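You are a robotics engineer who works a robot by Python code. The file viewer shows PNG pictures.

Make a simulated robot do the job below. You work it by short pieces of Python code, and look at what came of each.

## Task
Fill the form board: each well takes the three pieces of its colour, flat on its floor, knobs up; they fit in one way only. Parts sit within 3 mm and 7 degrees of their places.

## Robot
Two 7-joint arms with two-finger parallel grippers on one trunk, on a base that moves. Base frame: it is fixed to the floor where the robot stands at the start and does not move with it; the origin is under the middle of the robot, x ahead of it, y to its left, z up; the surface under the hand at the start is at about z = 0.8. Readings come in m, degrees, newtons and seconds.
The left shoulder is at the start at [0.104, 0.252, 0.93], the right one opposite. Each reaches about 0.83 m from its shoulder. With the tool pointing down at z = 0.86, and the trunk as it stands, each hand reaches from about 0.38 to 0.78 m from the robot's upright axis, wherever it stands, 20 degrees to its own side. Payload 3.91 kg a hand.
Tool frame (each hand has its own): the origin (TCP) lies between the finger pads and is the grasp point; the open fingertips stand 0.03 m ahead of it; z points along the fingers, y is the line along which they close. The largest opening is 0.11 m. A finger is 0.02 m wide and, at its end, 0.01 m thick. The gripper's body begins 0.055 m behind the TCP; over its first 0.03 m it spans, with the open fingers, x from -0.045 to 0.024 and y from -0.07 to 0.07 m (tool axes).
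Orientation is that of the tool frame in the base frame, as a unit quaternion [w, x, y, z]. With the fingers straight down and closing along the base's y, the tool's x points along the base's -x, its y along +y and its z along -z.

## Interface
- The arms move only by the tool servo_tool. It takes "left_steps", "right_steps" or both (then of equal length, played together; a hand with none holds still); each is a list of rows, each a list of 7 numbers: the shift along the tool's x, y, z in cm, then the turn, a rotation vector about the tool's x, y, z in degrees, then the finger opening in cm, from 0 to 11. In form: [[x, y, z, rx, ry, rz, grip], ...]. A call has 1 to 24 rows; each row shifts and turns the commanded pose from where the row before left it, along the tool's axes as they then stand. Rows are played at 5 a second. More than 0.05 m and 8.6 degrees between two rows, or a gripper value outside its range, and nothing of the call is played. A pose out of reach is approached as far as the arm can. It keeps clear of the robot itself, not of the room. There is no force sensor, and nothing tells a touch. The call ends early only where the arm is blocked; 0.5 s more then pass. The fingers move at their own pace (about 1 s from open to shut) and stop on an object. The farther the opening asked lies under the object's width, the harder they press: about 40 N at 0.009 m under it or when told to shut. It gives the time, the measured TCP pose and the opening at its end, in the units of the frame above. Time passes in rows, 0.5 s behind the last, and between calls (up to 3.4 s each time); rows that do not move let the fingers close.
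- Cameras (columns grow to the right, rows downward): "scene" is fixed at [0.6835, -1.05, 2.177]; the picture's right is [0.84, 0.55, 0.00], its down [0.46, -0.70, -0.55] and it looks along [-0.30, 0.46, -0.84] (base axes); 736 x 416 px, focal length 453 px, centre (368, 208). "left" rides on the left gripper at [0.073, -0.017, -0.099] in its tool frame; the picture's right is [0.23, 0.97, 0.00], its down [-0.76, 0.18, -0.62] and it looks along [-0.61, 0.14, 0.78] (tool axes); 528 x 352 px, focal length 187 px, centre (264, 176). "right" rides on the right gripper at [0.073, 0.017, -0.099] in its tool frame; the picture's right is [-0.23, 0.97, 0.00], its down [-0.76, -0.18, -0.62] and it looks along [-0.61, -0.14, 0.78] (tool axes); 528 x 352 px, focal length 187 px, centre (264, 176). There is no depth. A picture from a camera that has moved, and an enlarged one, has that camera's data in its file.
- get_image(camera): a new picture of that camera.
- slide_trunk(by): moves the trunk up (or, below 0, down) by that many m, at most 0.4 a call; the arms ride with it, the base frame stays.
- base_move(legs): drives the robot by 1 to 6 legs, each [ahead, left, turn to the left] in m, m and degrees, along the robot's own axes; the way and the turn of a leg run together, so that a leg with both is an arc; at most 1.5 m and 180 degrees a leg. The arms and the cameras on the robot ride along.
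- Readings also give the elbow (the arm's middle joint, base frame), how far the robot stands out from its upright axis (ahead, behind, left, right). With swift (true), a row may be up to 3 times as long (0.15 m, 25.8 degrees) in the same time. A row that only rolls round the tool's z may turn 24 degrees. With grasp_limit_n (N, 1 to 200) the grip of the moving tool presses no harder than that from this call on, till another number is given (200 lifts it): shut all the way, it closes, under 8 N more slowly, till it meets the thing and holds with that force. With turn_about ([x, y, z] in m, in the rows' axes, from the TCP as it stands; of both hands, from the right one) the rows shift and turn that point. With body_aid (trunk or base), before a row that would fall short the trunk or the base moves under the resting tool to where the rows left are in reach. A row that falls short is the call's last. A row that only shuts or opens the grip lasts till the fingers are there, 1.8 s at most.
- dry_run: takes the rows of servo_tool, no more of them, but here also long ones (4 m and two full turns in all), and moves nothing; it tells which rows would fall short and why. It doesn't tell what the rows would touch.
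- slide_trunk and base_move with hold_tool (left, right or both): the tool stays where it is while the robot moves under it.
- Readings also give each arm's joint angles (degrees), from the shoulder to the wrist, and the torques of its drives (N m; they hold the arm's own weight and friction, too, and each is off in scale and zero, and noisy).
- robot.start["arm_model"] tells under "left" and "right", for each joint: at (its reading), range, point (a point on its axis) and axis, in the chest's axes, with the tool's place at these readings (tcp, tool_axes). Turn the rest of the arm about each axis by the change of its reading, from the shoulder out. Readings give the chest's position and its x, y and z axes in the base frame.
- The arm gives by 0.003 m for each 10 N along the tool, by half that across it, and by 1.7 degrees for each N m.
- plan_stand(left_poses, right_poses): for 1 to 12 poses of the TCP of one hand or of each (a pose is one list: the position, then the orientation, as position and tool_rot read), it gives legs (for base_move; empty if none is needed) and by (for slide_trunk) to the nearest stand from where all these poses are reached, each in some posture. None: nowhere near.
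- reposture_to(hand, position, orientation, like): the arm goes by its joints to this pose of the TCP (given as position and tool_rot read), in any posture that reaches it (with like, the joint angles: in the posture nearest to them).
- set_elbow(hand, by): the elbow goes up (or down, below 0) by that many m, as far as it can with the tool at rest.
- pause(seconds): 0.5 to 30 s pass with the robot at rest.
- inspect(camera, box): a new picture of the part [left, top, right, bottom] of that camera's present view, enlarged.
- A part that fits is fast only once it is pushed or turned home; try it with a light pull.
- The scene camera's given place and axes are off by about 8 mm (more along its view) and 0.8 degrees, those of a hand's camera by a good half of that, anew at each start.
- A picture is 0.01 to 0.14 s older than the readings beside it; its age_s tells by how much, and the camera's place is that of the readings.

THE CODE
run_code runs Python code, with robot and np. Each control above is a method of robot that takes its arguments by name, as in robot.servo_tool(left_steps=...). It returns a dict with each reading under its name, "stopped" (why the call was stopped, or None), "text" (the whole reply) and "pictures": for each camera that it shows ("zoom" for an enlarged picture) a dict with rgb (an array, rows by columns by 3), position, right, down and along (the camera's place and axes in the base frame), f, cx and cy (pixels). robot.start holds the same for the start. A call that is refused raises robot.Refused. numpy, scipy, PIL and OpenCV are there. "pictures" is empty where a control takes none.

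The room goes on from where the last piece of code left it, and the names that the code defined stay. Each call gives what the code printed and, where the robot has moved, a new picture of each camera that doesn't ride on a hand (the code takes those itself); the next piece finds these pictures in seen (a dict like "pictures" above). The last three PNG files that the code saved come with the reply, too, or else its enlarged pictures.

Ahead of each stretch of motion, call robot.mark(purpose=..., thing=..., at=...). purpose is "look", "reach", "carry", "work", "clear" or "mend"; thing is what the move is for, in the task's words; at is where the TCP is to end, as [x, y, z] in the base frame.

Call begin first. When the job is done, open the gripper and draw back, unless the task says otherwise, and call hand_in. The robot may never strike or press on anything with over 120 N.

Request:
begin()

```text
The code runs in /workdir/runs/start0.
time_s: 0.0
left_position: [0.4225, 0.3438, 1.1098]
left_tool_rot: [-0.001, 0.0, 1.0, 0.0]
left_width: 0.1099
left_joint angles: [30.6, 136.7, 40.4, 89.6, 139.2, -109.0, 29.7]
left_joint torques: [8.46, 7.87, 5.79, -4.15, 0.04, -0.12, 0.08]
left_elbow: [0.1647, 0.463, 1.1773]
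right_position: [0.4261, -0.0641, 1.1022]
right_tool_rot: [0.001, -0.001, 1.0, 0.001]
right_width: 0.1103
right_joint angles: [169.6, 17.6, -77.8, 82.8, -51.5, 115.2, -101.6]
right_joint torques: [11.2, 1.09, 6.77, -2.81, 0.02, -0.06, 0.03]
right_elbow: [0.3516, -0.3251, 1.1434]
trunk travel left (down, up): [-0.19, 0.325]
robot x, y, heading: [0.0007, -0.0007, -0.0]
stands out: [0.473, 0.324, 0.547, 0.396]
chest position: [0.0882, 0.0007, 0.942]
chest axes: [[0.7708, 0.0, -0.6371], [0.0, 1.0, 0.0], [0.6371, 0.0, 0.7708]]
at 0 s; pictures: scene
```

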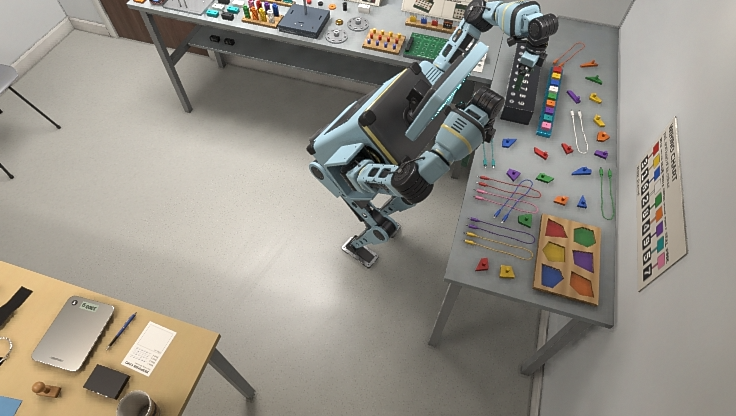

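```python
import json, pickle
from PIL import Image
print({k:v for k,v in robot.start.items() if k not in ('pictures','text')})
sc=robot.start['pictures']['scene']
print({k:v for k,v in sc.items() if k!='rgb'})
r=robot.inspect(camera='scene',box=[520,200,620,315]); print(r['text']); z=r['pictures']['zoom']; print({k:v for k,v in z.items() if k!='rgb'}, z['rgb'].shape)
r=robot.inspect(camera='scene',box=[450,120,630,300])
r=robot.inspect(camera='scene',box=[490,30,630,170])
```

```text
{'stopped': None, 'time_s': 0.0, 'left_position': [0.4225, 0.3438, 1.1098], 'left_tool_rot': [-0.001, 0.0, 1.0, 0.0], 'left_width': 0.1099, 'left_joint angles': [30.6, 136.7, 40.4, 89.6, 139.2, -109.0, 29.7], 'left_joint torques': [8.46, 7.87, 5.79, -4.15, 0.04, -0.12, 0.08], 'left_elbow': [0.1647, 0.463, 1.1773], 'right_position': [0.4261, -0.0641, 1.1022], 'right_tool_rot': [0.001, -0.001, 1.0, 0.001], 'right_width': 0.1103, 'right_joint angles': [169.6, 17.6, -77.8, 82.8, -51.5, 115.2, -101.6], 'right_joint torques': [11.2, 1.09, 6.77, -2.81, 0.02, -0.06, 0.03], 'right_elbow': [0.3516, -0.3251, 1.1434], 'trunk travel left (down, up)': [-0.19, 0.325], 'robot x, y, heading': [0.0007, -0.0007, -0.0], 'stands out': [0.473, 0.324, 0.547, 0.396], 'chest position': [0.0882, 0.0007, 0.942], 'chest axes': [[0.7708, 0.0, -0.6371], [0.0, 1.0, 0.0], [0.6371, 0.0, 0.7708]], 'arm_model': {'left': {'at': [30.58, 136.66, 40.45, 89.62, 139.2, -108.97, 29.65], 'range': [[-66.0, 170.0], [-23.0, 147.0], [-147.0, 147.0], [2.0, 144.0], [-164.0, 164.0], [-115.0, 115.0], [-172.0, 172.0]], 'point': [[0.02, 0.182, 0.0], [0.02, 0.252, 0.0], [-0.0169, 0.3205, 0.0625], [-0.0903, 0.4662, 0.2315], [-0.0595, 0.441, 0.3263], [0.0295, 0.3434, 0.4881], [0.0646, 0.3434, 0.4457]], 'axis': [[0.0, -1.0, 0.0], [0.861, 0.0, 0.5087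], [0.37, -0.6863, -0.6262], [0.8242, 0.5535, -0.1197], [-0.4262, 0.4673, -0.7746], [-0.3804, -0.8695, -0.3152], [-0.6377, -0.0003, 0.7703]], 'slides': [False, False, False, False, False, False, False], 'tcp': [0.1507, 0.3434, 0.3417], 'tool_axes': [[-0.7703, -0.0008, -0.6377], [-0.0008, 1.0, -0.0003], [0.6377, 0.0003, -0.7703]]}, 'right': {'at': [169.62, 17.62, -77.78, 82.76, -51.46, 115.16, -101.6], 'range': [[-66.0, 170.0], [-23.0, 147.0], [-147.0, 147.0], [2.0, 144.0], [-164.0, 164.0], [-115.0, 115.0], [-172.0, 172.0]], 'point': [[0.02, -0.182, 0.0], [0.02, -0.252, 0.0], [0.0372, -0.2822, 0.0936], [0.0725, -0.3248, 0.3219], [0.0652, -0.2502, 0.3922], [0.0377, -0.0651, 0.4851], [0.0727, -0.0651, 0.4428]], 'axis': [[0.0, -1.0, 0.0], [0.9836, 0.0, -0.1802], [0.1718, -0.3027, 0.9375], [-0.9729, -0.2018, 0.1131], [-0.132, 0.8859, 0.4446], [-0.7547, 0.2009, -0.6245], [0.6378, 0.0017, -0.7702]], 'slides': [False, False, False, False, False, False, False], 'tcp': [0.1588, -0.0648, 0.3388], 'tool_axes': [[-0.7702, -0.0001, -0.6378], [-0.0011, 1.0, 0.0012], [0.6378, 0.0017, -0.7702]]}}}
{'position': array([ 0.6835, -1.05  ,  2.177 ]), 'right': array([0.8366, 0.5478, 0.    ]), 'down': array([ 0.4582, -0.6999, -0.5479]), 'along': array([-0.3001,  0.4584, -0.8366]), 'f': 452.9, 'cx': 368.0, 'cy': 208.0, 'age_s': 0.045}
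3.62 times; it has an f, cx and cy of its own
{'position': array([ 0.6835, -1.05  ,  2.177 ]), 'right': array([0.8366, 0.5478, 0.    ]), 'down': array([ 0.4582, -0.6999, -0.5479]), 'along': array([-0.3001,  0.4584, -0.8366]), 'f': 1638.4, 'cx': -362.7, 'cy': 28.9, 'age_s': 0.045} (416, 736, 3)
at 0 s; pictures: 002_zoom.png, 003_zoom.png, 004_zoom.png
```

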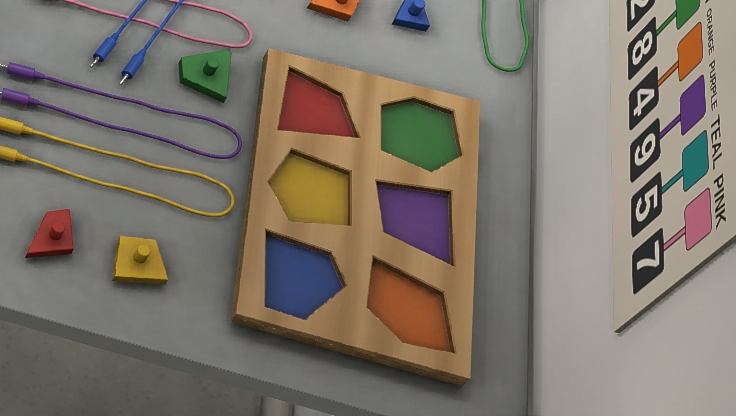

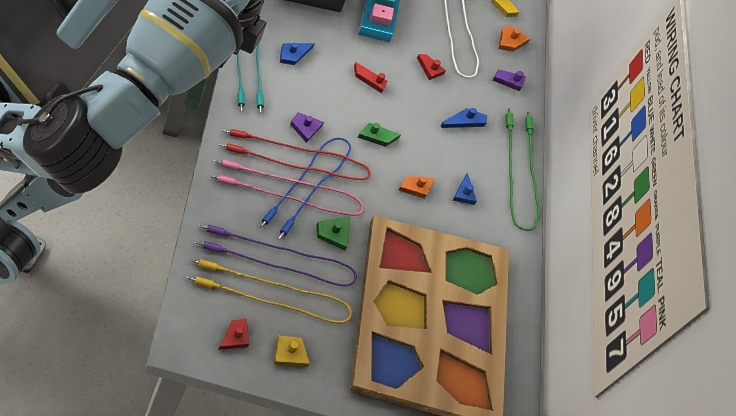

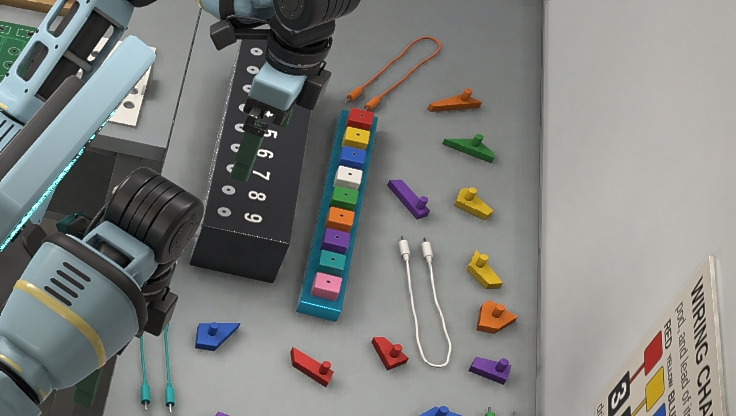

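```python
import os
def save(p,name,scale=1):
    im=Image.fromarray(np.asarray(p['rgb']).astype(np.uint8))
    if scale!=1: im=im.resize((int(im.width*scale),int(im.height*scale)),Image.LANCZOS)
    im.save(name)
P={}
P['L0']=robot.get_image(camera='left')['pictures']['left']
P['R0']=robot.get_image(camera='right')['pictures']['right']
save(P['L0'],'L0.png',2);save(P['R0'],'R0.png',2)
for k in P: print({a:b for a,b in P[k].items() if a!='rgb'})
def ray(p,u,v):
    d=np.array(p['along'])+np.array(p['right'])*(u-p['cx'])/p['f']+np.array(p['down'])*(v-p['cy'])/p['f']
    return d
def bp(p,u,v,z):
    d=ray(p,u,v);o=np.array(p['position']);return o+d*(z-o[2])/d[2]
def proj(p,X):
    d=np.asarray(X)-np.array(p['position'])
    a=d@np.array(p['along'])
    return np.stack([p['cx']+p['f']*(d@np.array(p['right']))/a,p['cy']+p['f']*(d@np.array(p['down']))/a],-1)
for n,uv in dict(r1=(484,265),y1=(507,272),g1=(524,219),o3=(589,63),b=(508,143),bd1=(543,214),bd2=(601,227),bd3=(598,304),bd4=(533,287),tc1=(445,277),tc2=(614,327),t3=(618,30)).items(): print(n,bp(sc,*uv,0.8).round(3))
```

```text
{'position': array([0.3488, 0.3274, 1.2088]), 'right': array([-2.278e-01,  9.737e-01,  2.000e-04]), 'down': array([0.7618, 0.178 , 0.6228]), 'along': array([ 0.6064,  0.1421, -0.7824]), 'f': 187.2, 'cx': 264.0, 'cy': 176.0, 'age_s': 0.031}
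{'position': array([ 0.354 , -0.0498,  1.1999]), 'right': array([0.2275, 0.9738, 0.0019]), 'down': array([ 0.7607, -0.179 ,  0.6241]), 'along': array([ 0.608 , -0.1405, -0.7814]), 'f': 187.2, 'cx': 264.0, 'cy': 176.0, 'age_s': 0.027}
r1 [ 0.641 -0.274  0.8  ]
y1 [ 0.716 -0.255  0.8  ]
g1 [ 0.682 -0.029  0.8  ]
o3 [0.603 0.928 0.8  ]
b [0.489 0.273 0.8  ]
bd1 [0.731 0.028 0.8  ]
bd2 [0.923 0.089 0.8  ]
bd3 [ 1.004 -0.2    0.8  ]
bd4 [ 0.808 -0.258  0.8  ]
tc1 [ 0.552 -0.384  0.8  ]
tc2 [ 1.069 -0.247  0.8  ]
t3 [0.643 1.246 0.8  ]
at 0 s; pictures: L0.png, R0.png
```

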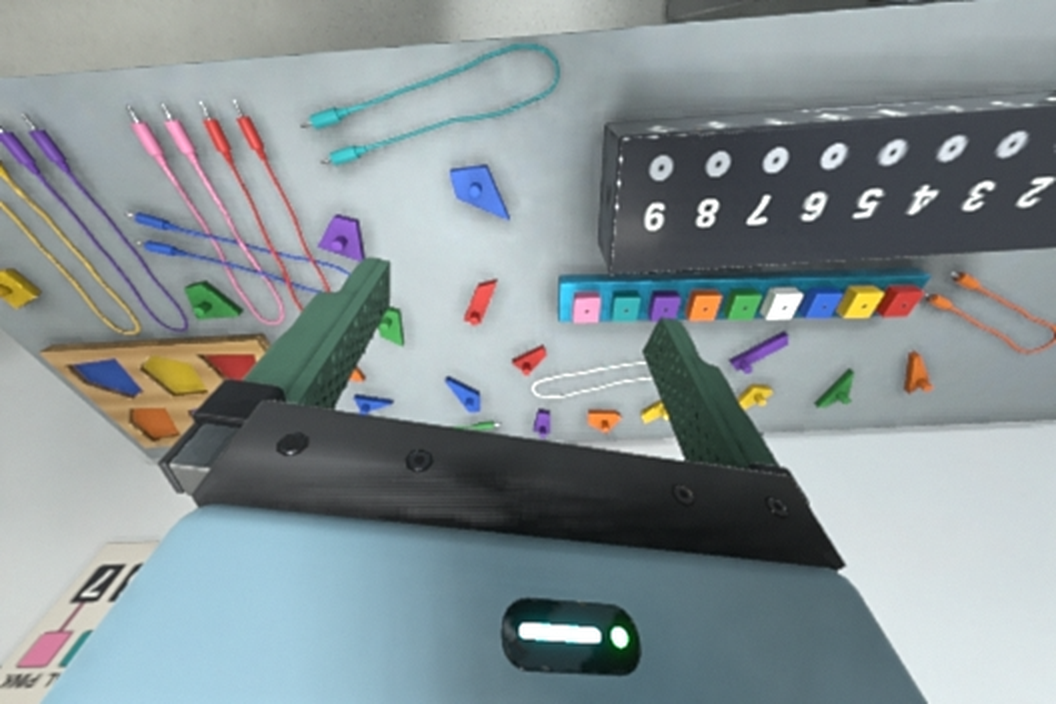

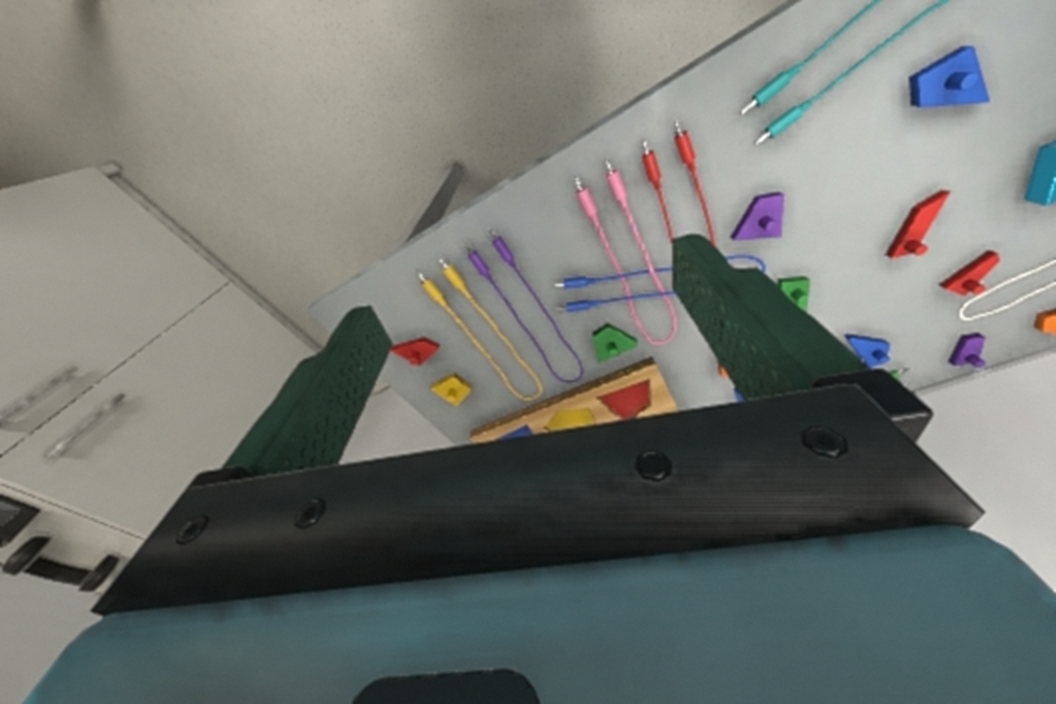

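```python
import cv2
def mosaic(cam,box,S=6,base=None):
    W,H=(736,416) if cam=='scene' else (528,352)
    f0,cx0,cy0=(452.9,368,208) if cam=='scene' else (187.2,264,176)
    tw,th=W/S,H/S
    l,t,r_,b=box
    nx=max(1,int(np.ceil((r_-l-4)/(tw-4)))); ny=max(1,int(np.ceil((b-t-4)/(th-4))))
    out=np.zeros((int((b-t)*S),int((r_-l)*S),3),np.float32); wt=np.zeros(out.shape[:2],np.float32)
    f=f0*S; cx=(cx0-l)*S; cy=(cy0-t)*S
    for j in range(ny):
        for i in range(nx):
            x0=l+(r_-l-tw)*(i/(nx-1) if nx>1 else .5); y0=t+(b-t-th)*(j/(ny-1) if ny>1 else .5)
            x0=min(max(x0,0),W-tw); y0=min(max(y0,0),H-th)
            z=robot.inspect(camera=cam,box=[x0,y0,x0+tw,y0+th])['pictures']['zoom']
            s=f/z['f']
            # pixel centres at i+0.5
            M=np.array([[s,0,cx-s*z['cx']+0.5*s-0.5],[0,s,cy-s*z['cy']+0.5*s-0.5]])
            im=np.asarray(z['rgb']).astype(np.float32)
            h,w=im.shape[:2]
            m=np.minimum(np.minimum(np.arange(w)+1,w-np.arange(w))[None],np.minimum(np.arange(h)+1,h-np.arange(h))[:,None]).clip(0,12).astype(np.float32)
            a=cv2.warpAffine(im,M,out.shape[1::-1],flags=cv2.INTER_LINEAR,borderMode=cv2.BORDER_REPLICATE); mm=cv2.warpAffine(m,M,out.shape[1::-1])
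            out+=a*mm[...,None]; wt+=mm
    p={k:np.array(z[k]) for k in ('position','right','down','along')}
    p.update(rgb=(out/np.maximum(wt,1e-6)[...,None]).clip(0,255).astype(np.uint8),f=f,cx=cx-0.5,cy=cy-0.5)
    return p
S0=mosaic('scene',[420,10,640,340])
print(S0['rgb'].shape)
pickle.dump(S0,open('S0.pkl','wb'))
def ortho(p,c,size,z,res=0.0005,ang=0):
    # picture: up = direction ang (robot-like view), right = -y
    w,h=int(size[0]/res),int(size[1]/res)
    a=np.radians(ang); e1=np.array([np.cos(a),np.sin(a)]); e2=np.array([np.sin(a),-np.cos(a)])
    U,V=np.meshgrid(np.arange(w)-w/2,np.arange(h)-h/2)
    XY=np.array(c[:2])+res*(U[...,None]*e2-V[...,None]*e1)
    X=np.concatenate([XY,np.full(XY.shape[:2]+(1,),z)],-1)
    uv=proj(p,X).astype(np.float32)
    return cv2.remap(np.asarray(p['rgb']),uv[...,0],uv[...,1],cv2.INTER_CUBIC)
o=ortho(S0,(0.65,0.35),(1.6,0.8),0.81,0.001,15)
Image.fromarray(o).save('o.png')
Image.fromarray(S0['rgb'][1050:,200:1200]).save('a.png')
Image.fromarray(S0['rgb'][200:1250,350:1250]).save('b.png')
```

```text
(1980, 1320, 3)
at 0 s; pictures: o.png, a.png, b.png
```

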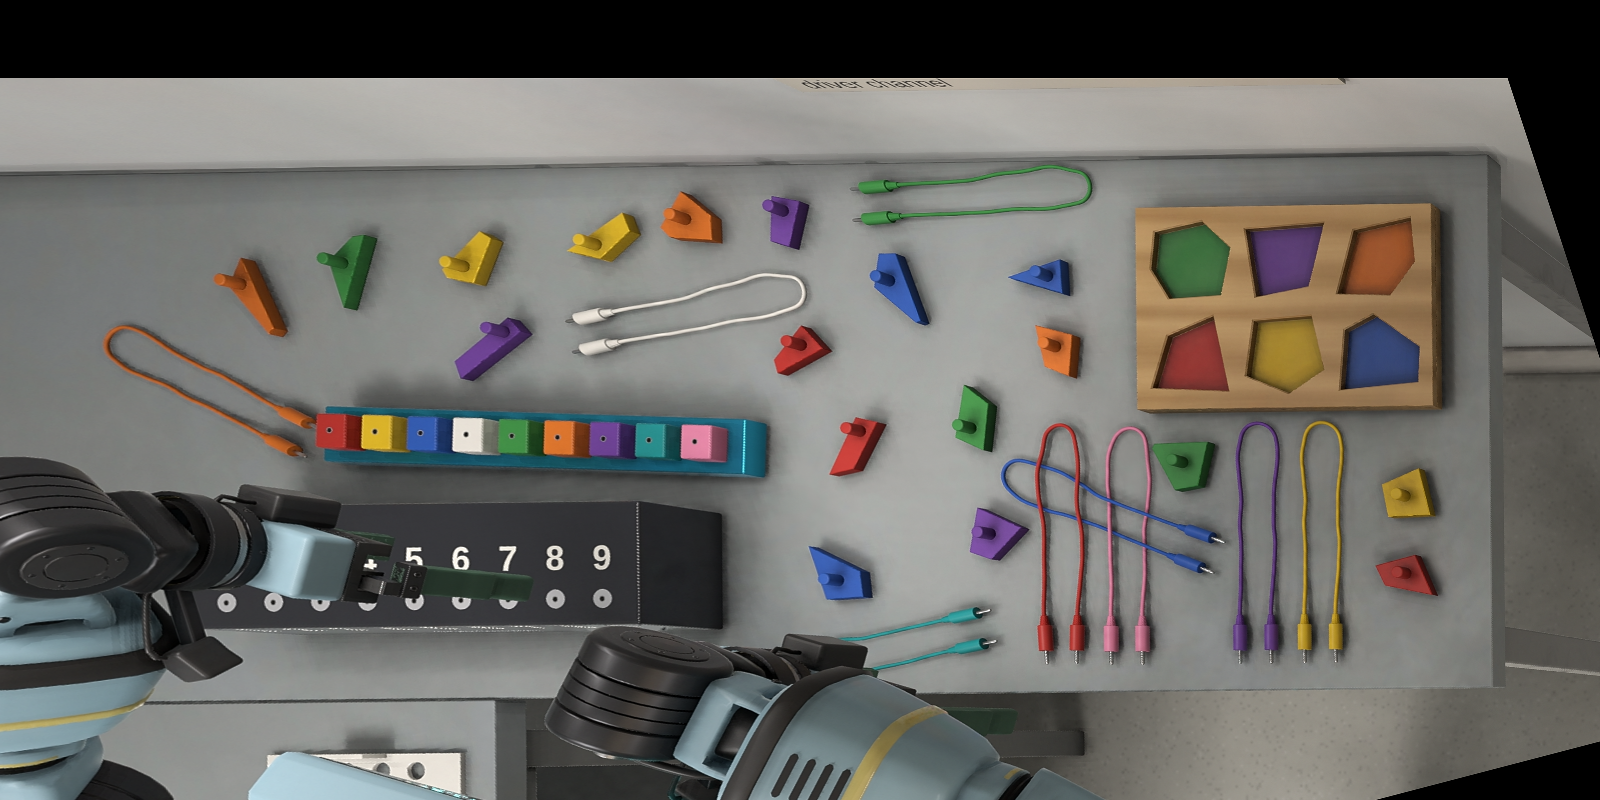

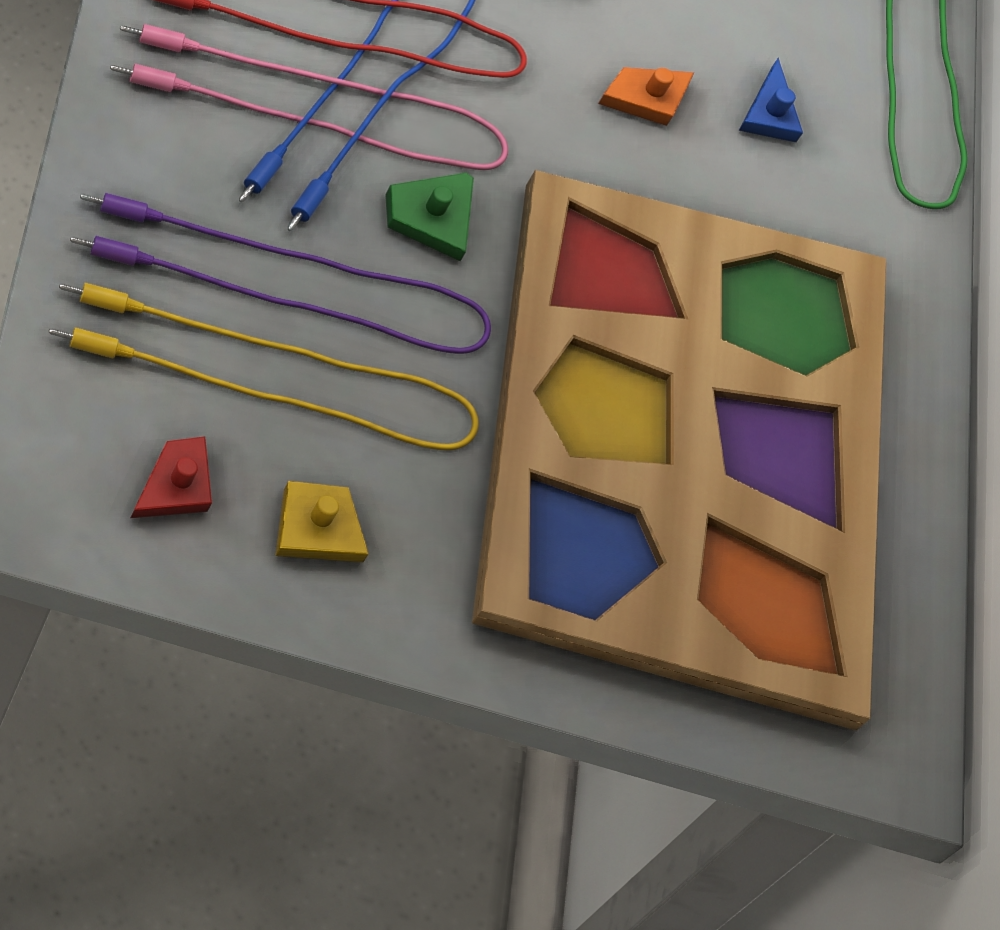

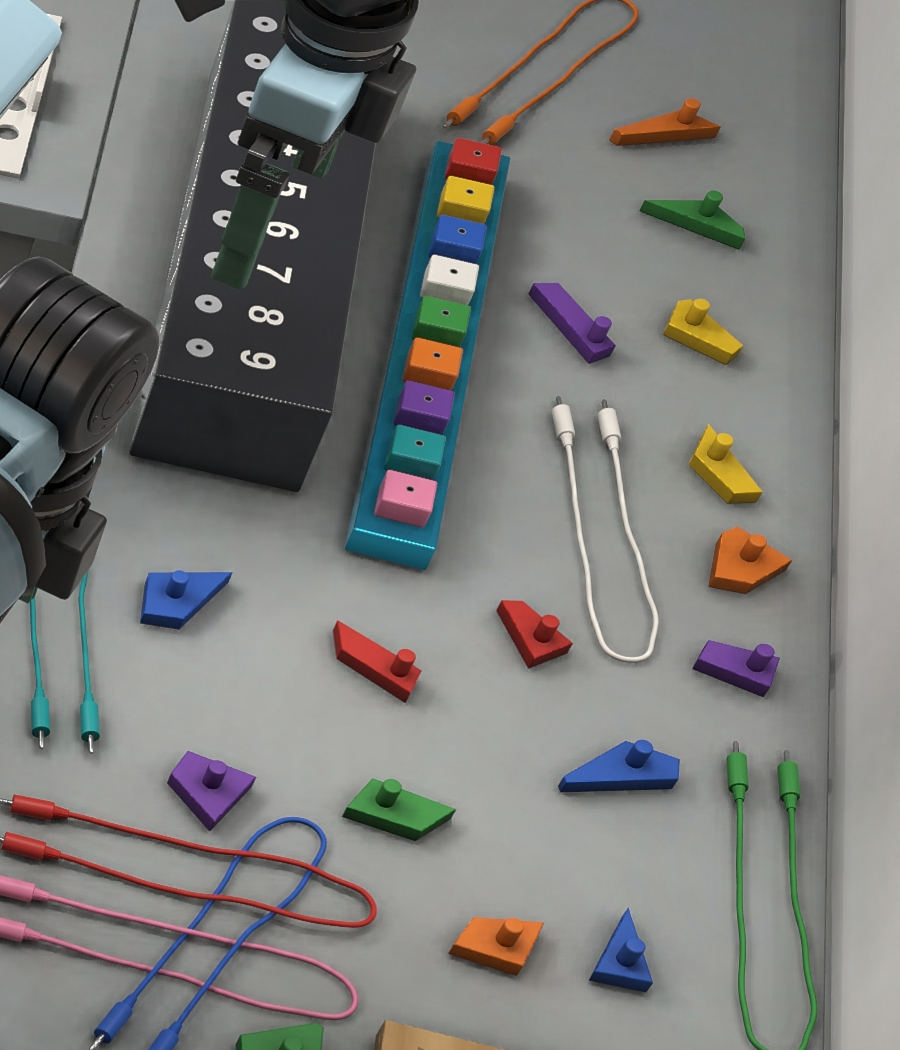

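```python
L0=mosaic('left',[0,0,528,240],S=4); R0=mosaic('right',[140,0,528,240],S=4)
pickle.dump((L0,R0),open('LR0.pkl','wb'))
S1=mosaic('scene',[100,0,640,400],S=3)
o=ortho(S1,(0.2,0.4),(2.8,2.0),0.8,0.002,0).copy()
def opx(X,c,size,res,ang=0):
    a=np.radians(ang); e1=np.array([np.cos(a),np.sin(a)]); e2=np.array([np.sin(a),-np.cos(a)])
    d=np.asarray(X)[...,:2]-np.array(c[:2]); return np.stack([d@e2/res+int(size[0]/res)/2,-d@e1/res+int(size[1]/res)/2],-1)
for x in np.arange(-0.6,1.21,0.2):
    for y in np.arange(-1,1.8,0.2):
        q=opx([x,y],(0.2,0.4),(2.8,2.0),0.002).astype(int); cv2.circle(o,tuple(int(t) for t in q),6 if abs(x)+abs(y)<1e-6 else 2,(255,0,0),-1)
Image.fromarray(o).save('o.png'); save(L0,'a.png'); save(S1,'b.png')
```

```text
at 0 s; pictures: o.png, b.png
```

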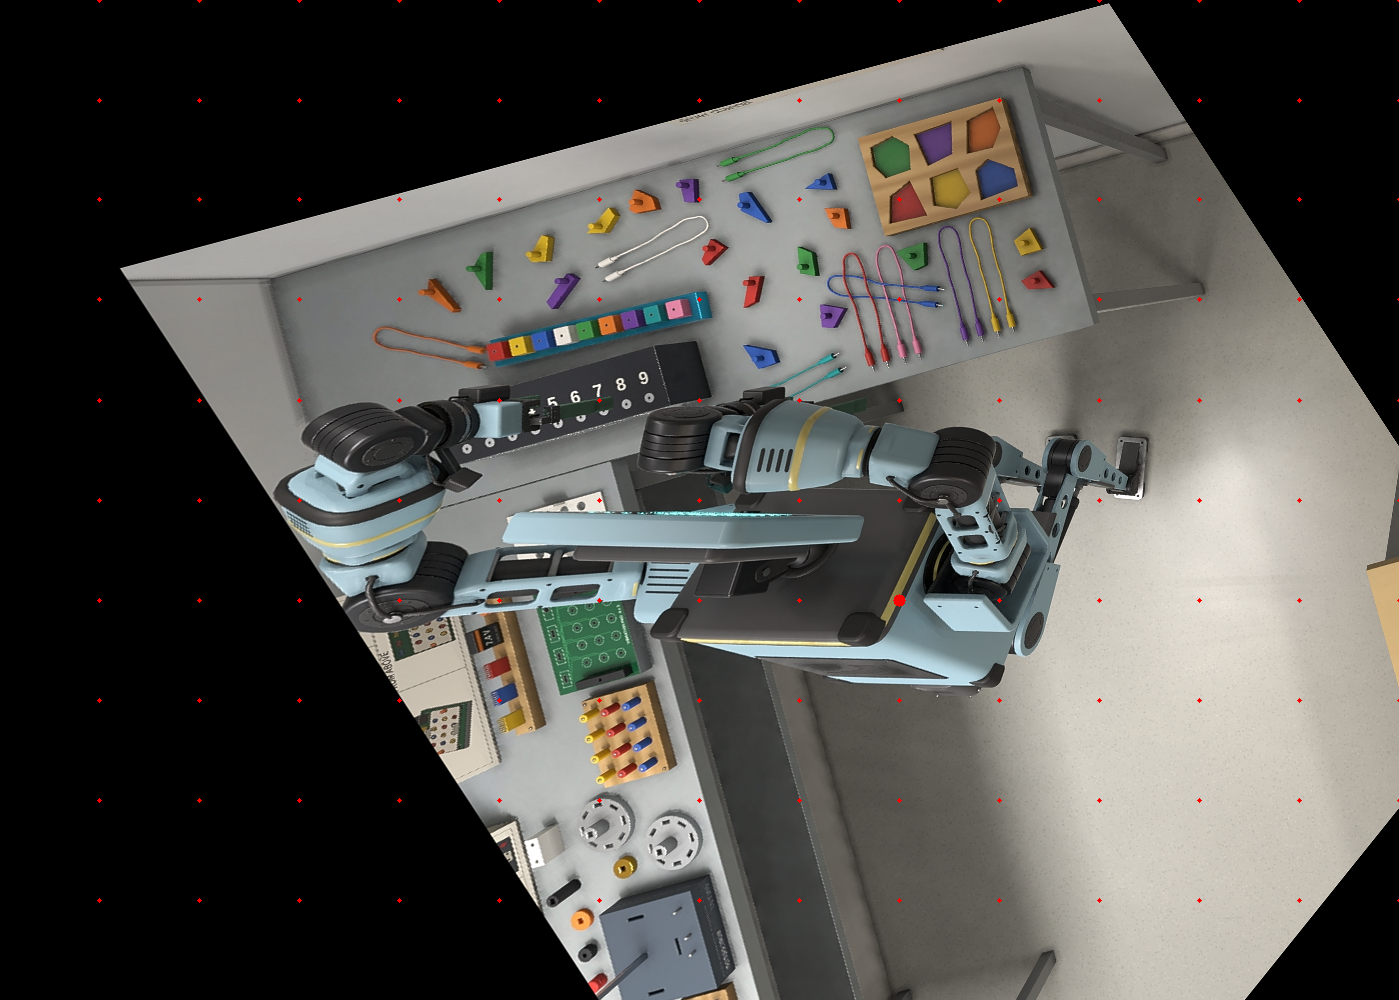

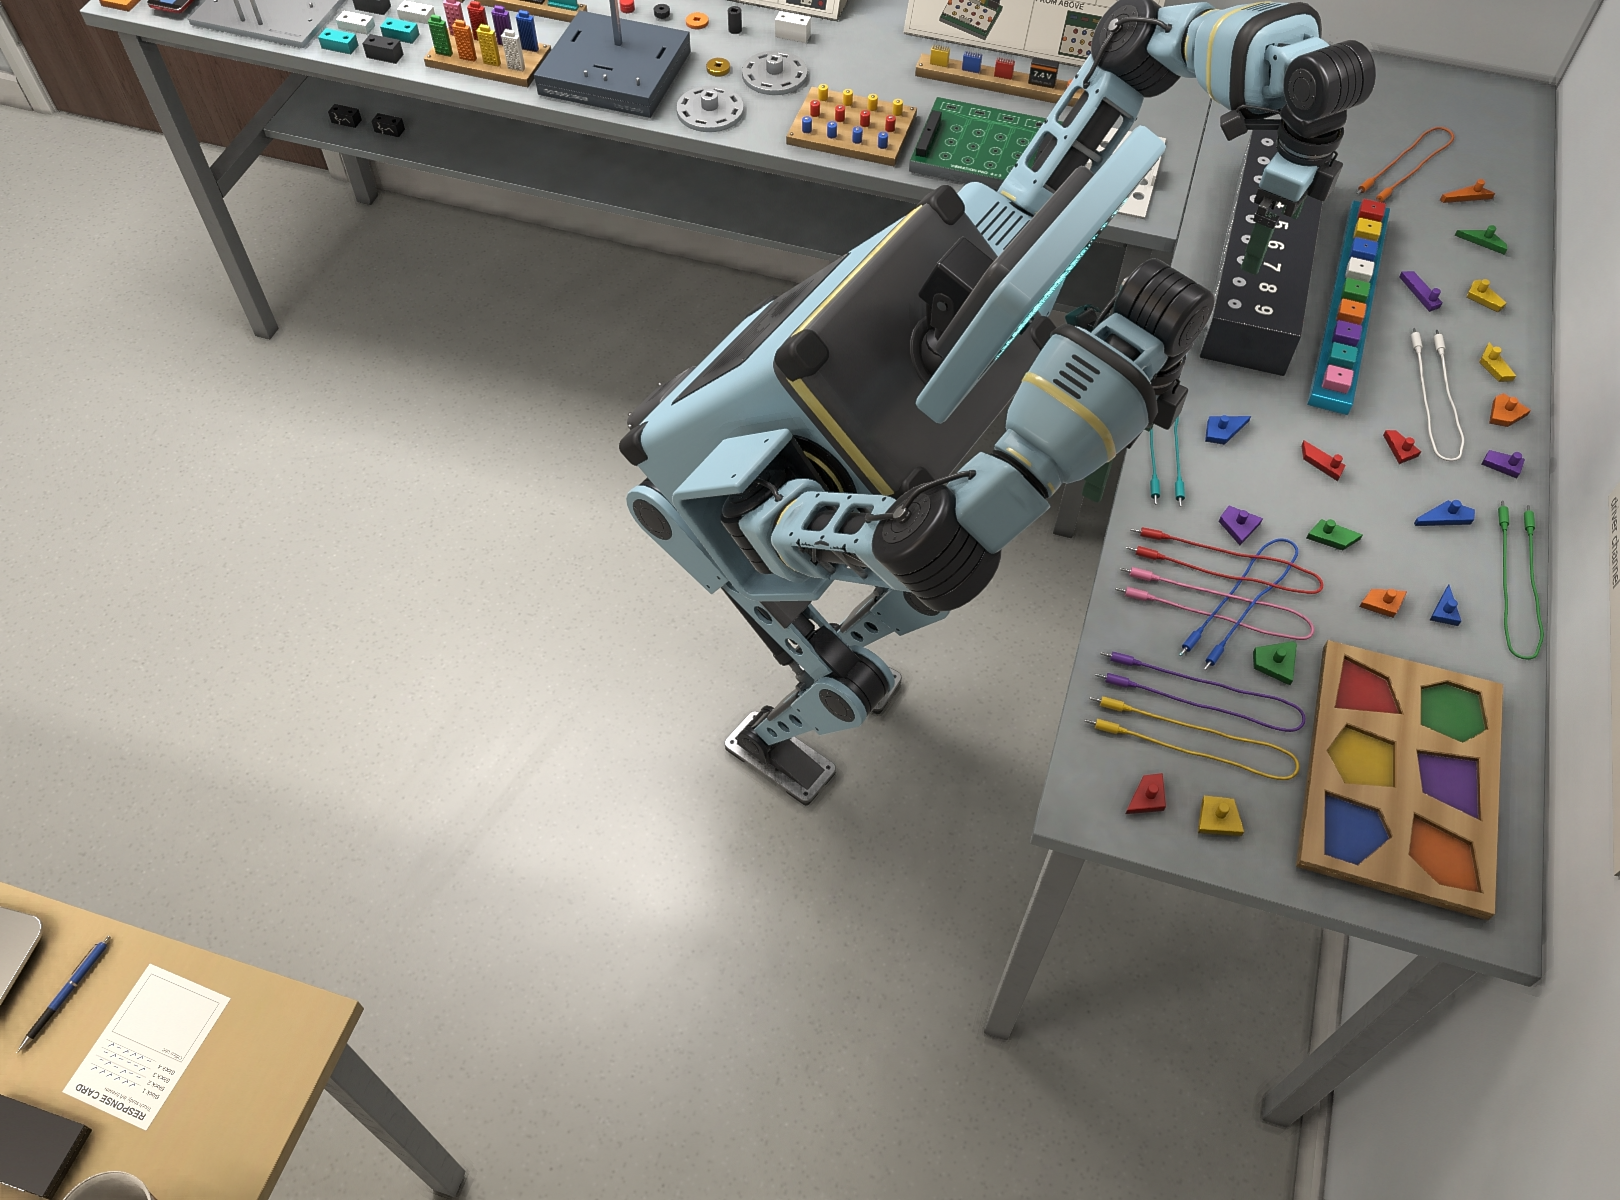

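```python
print(os.cpu_count())
print(L0['rgb'].shape,R0['rgb'].shape)
Image.fromarray(L0['rgb'][200:900,0:1300]).save('a1.png');Image.fromarray(L0['rgb'][500:900,1000:2112]).save('a2.png'); Image.fromarray(R0['rgb'][0:900,150:]).save('a3.png')
```

```text
2
(960, 2112, 3) (960, 1552, 3)
at 0 s; pictures: a1.png, a2.png, a3.png
```

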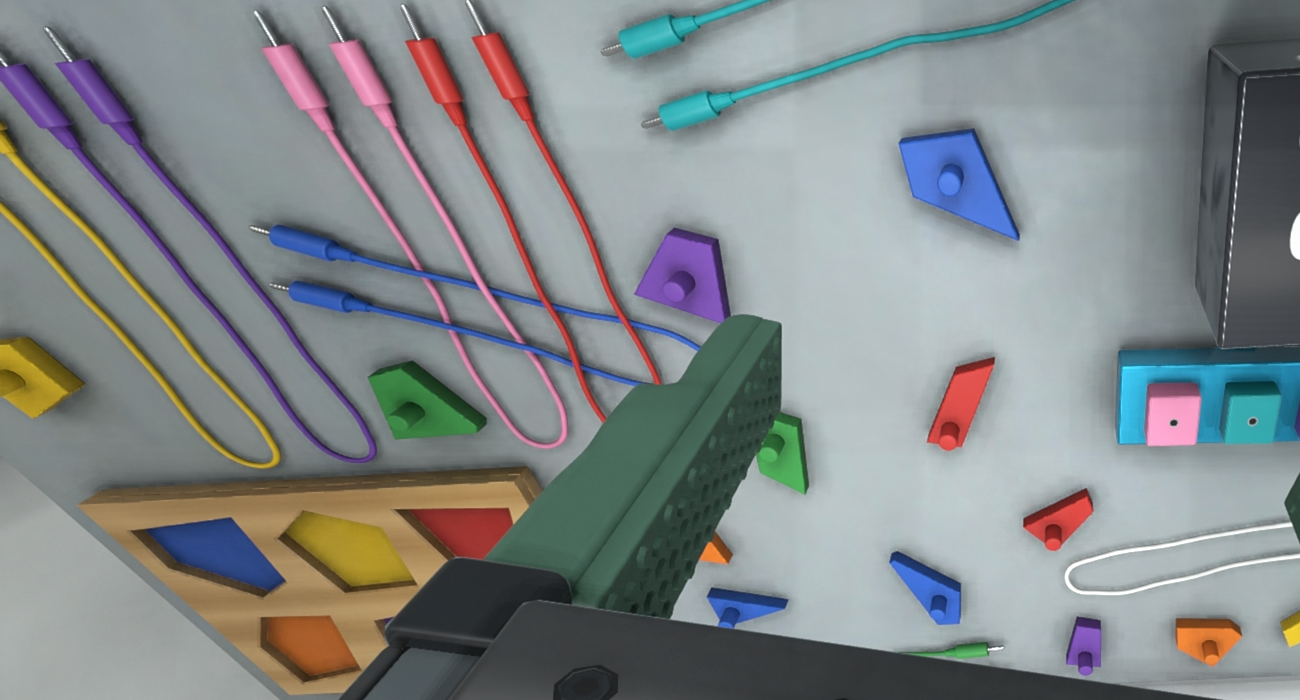

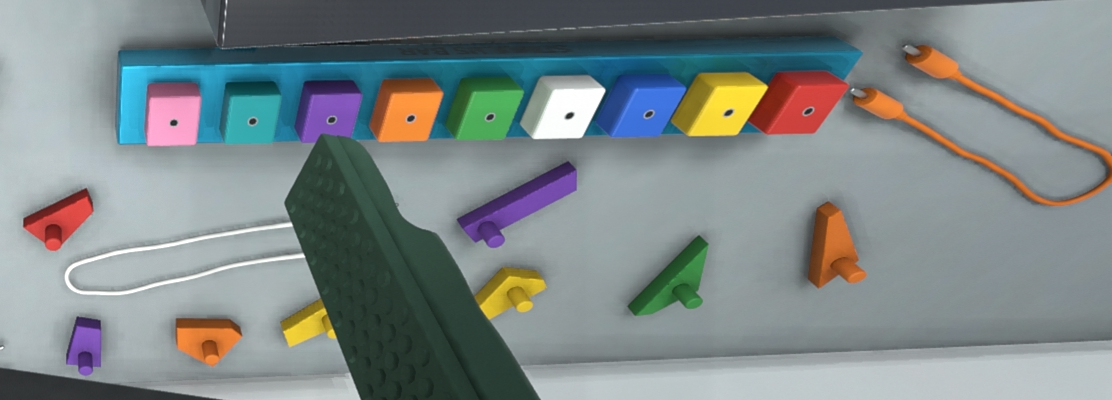

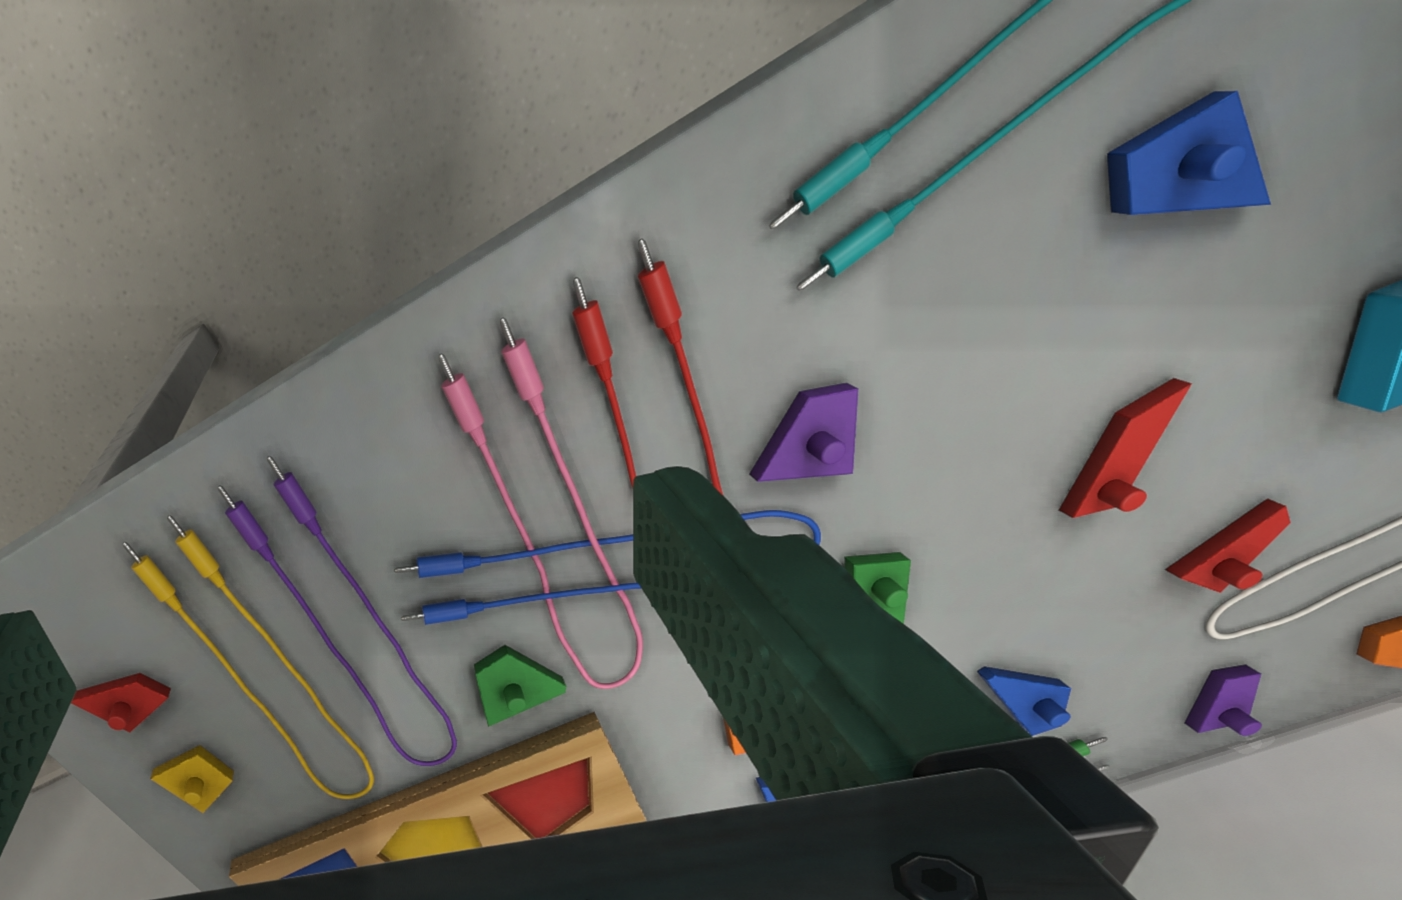

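```python
def oinv(q,c,size,res,ang=0):
    a=np.radians(ang); e1=np.array([np.cos(a),np.sin(a)]); e2=np.array([np.sin(a),-np.cos(a)])
    q=np.asarray(q,float); U=q[...,0]-int(size[0]/res)/2; V=q[...,1]-int(size[1]/res)/2
    return np.array(c[:2])+res*(U[...,None]*e2-V[...,None]*e1)
pc0=dict(r1=(1407,574),r2=(858,446),r3=(802,350),y1=(1408,493),y2=(603,238),y3=(472,259),g1=(1184,464),g2=(976,418),g3=(350,271),b1=(840,575),b2=(899,287),b3=(1040,277),o1=(1058,350),o2=(692,217),o3=(252,296),p1=(997,533),p2=(786,221),p3=(492,348))
PC={k:oinv(v,(0.65,0.35),(1.6,0.8),0.001,15) for k,v in pc0.items()}
def grid(im,step=50):
    im=im.copy()
    for i in range(0,im.shape[1],step):
        for j in range(0,im.shape[0],step): cv2.circle(im,(i,j),1,(255,255,255),-1)
    return im
ks=list(PC)
for n in range(3):
    t=[]
    for k in ks[n*6:n*6+6]:
        im=grid(ortho(S0,PC[k],(0.1001,0.1001),0.81,0.00025,15)); cv2.putText(im,k,(5,20),0,0.7,(0,0,0),2); t.append(im)
    Image.fromarray(np.vstack([np.hstack(t[:3]),np.hstack(t[3:])])).save(f'c{n}.png')
```

```text
at 0 s; pictures: c0.png, c1.png, c2.png
```

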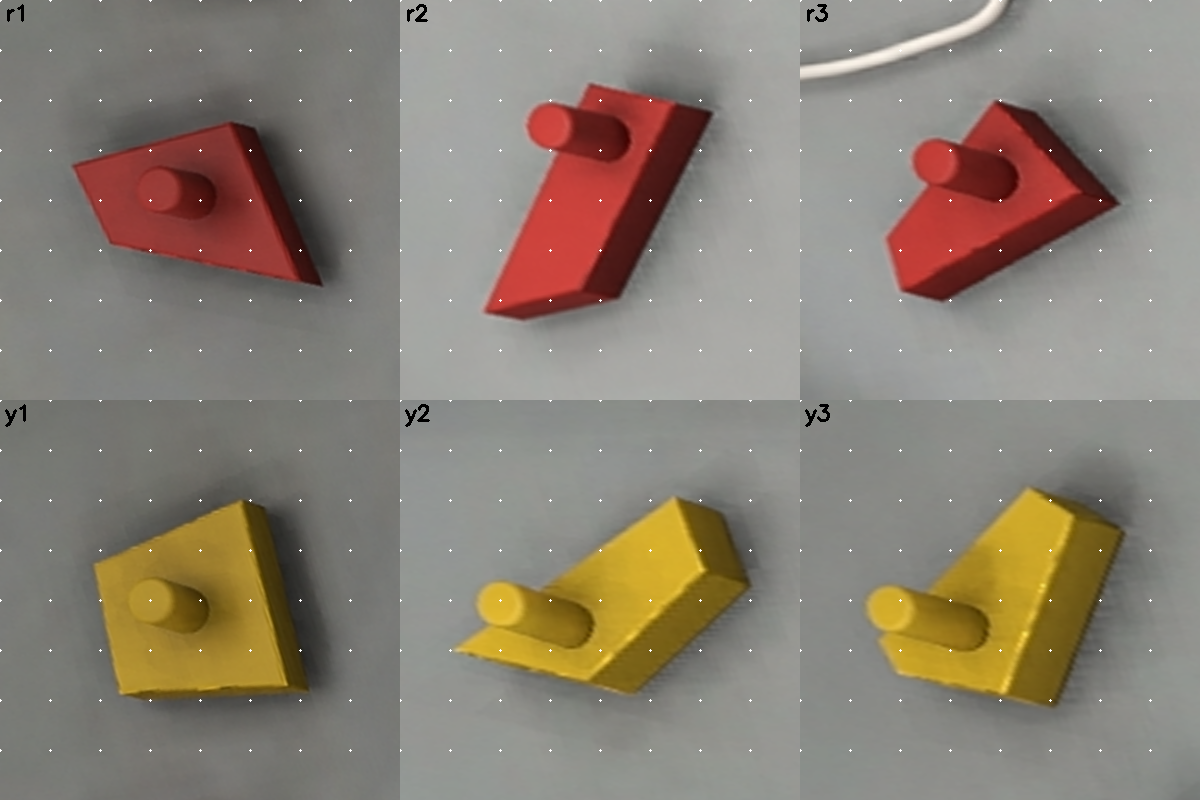

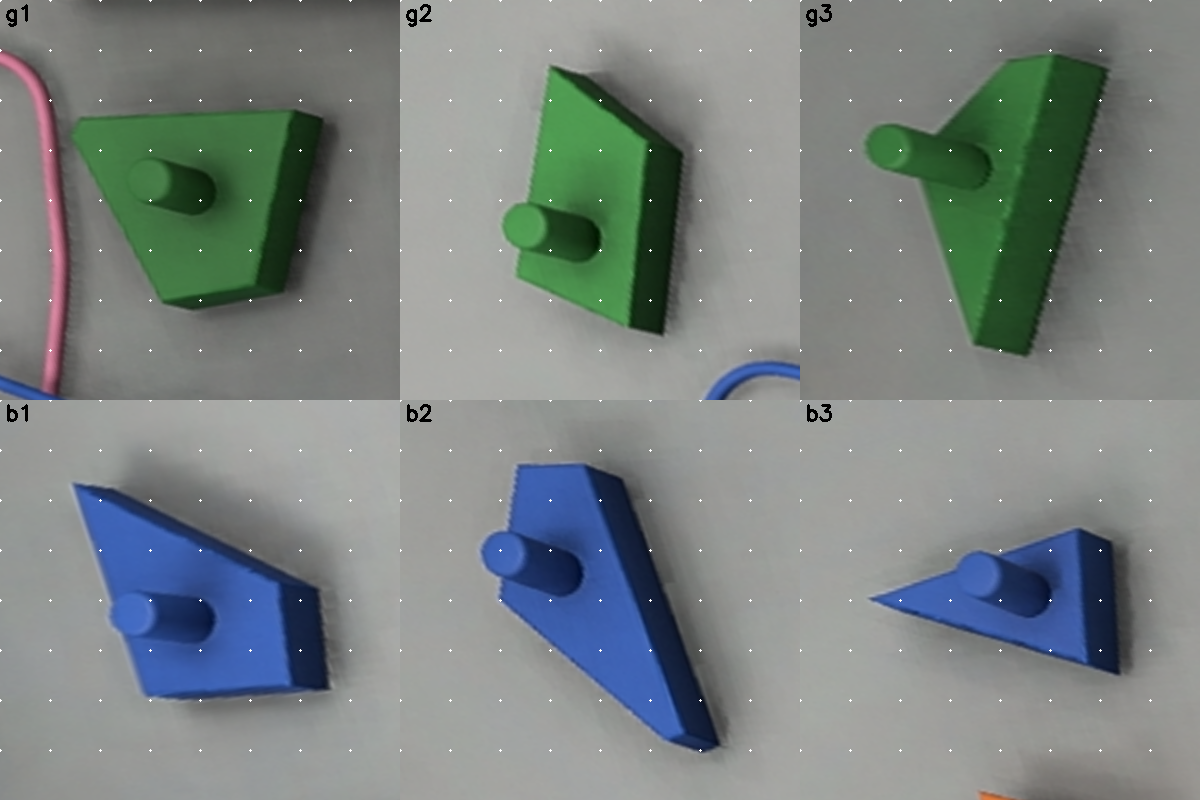

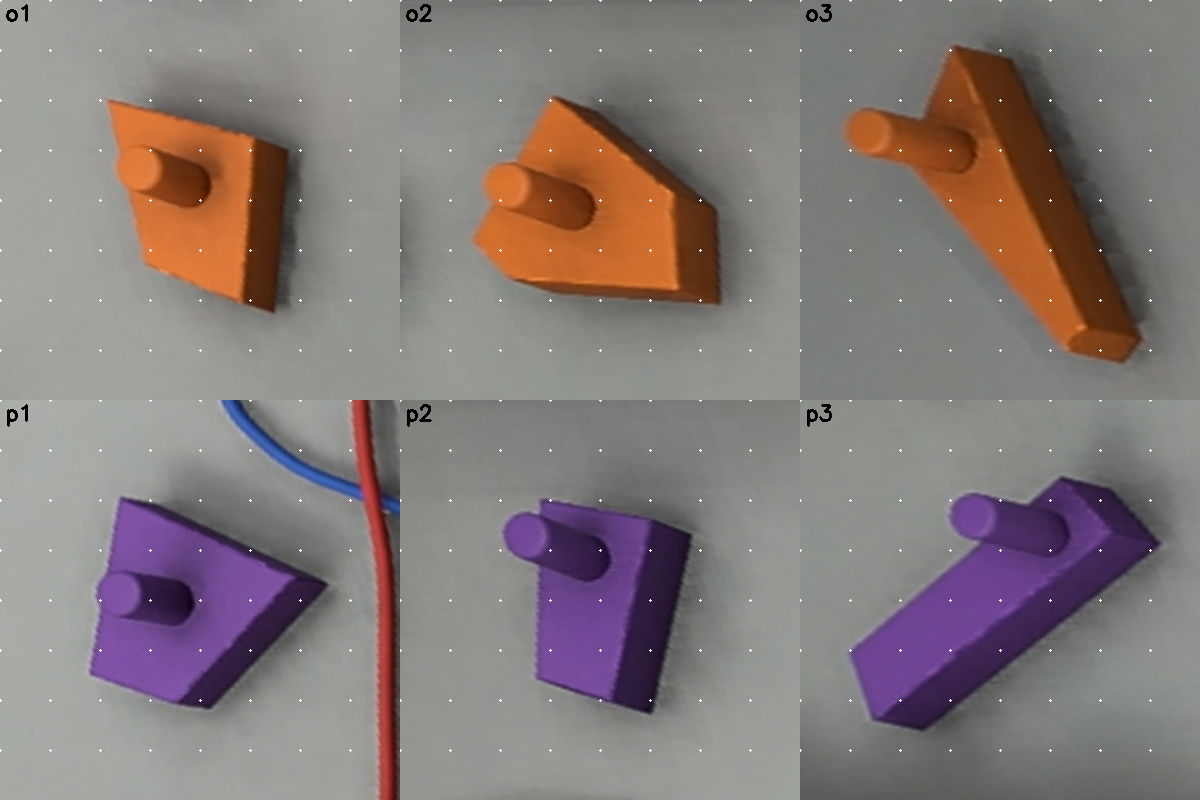

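```python
BC=oinv((1285,307),(0.65,0.35),(1.6,0.8),0.001,15)
im=grid(ortho(S0,BC,(0.3301,0.2301),0.815,0.00025,15)); Image.fromarray(im).save('bd.png'); print(im.shape)
```

```text
(920, 1320, 3)
at 0 s; pictures: bd.png
```

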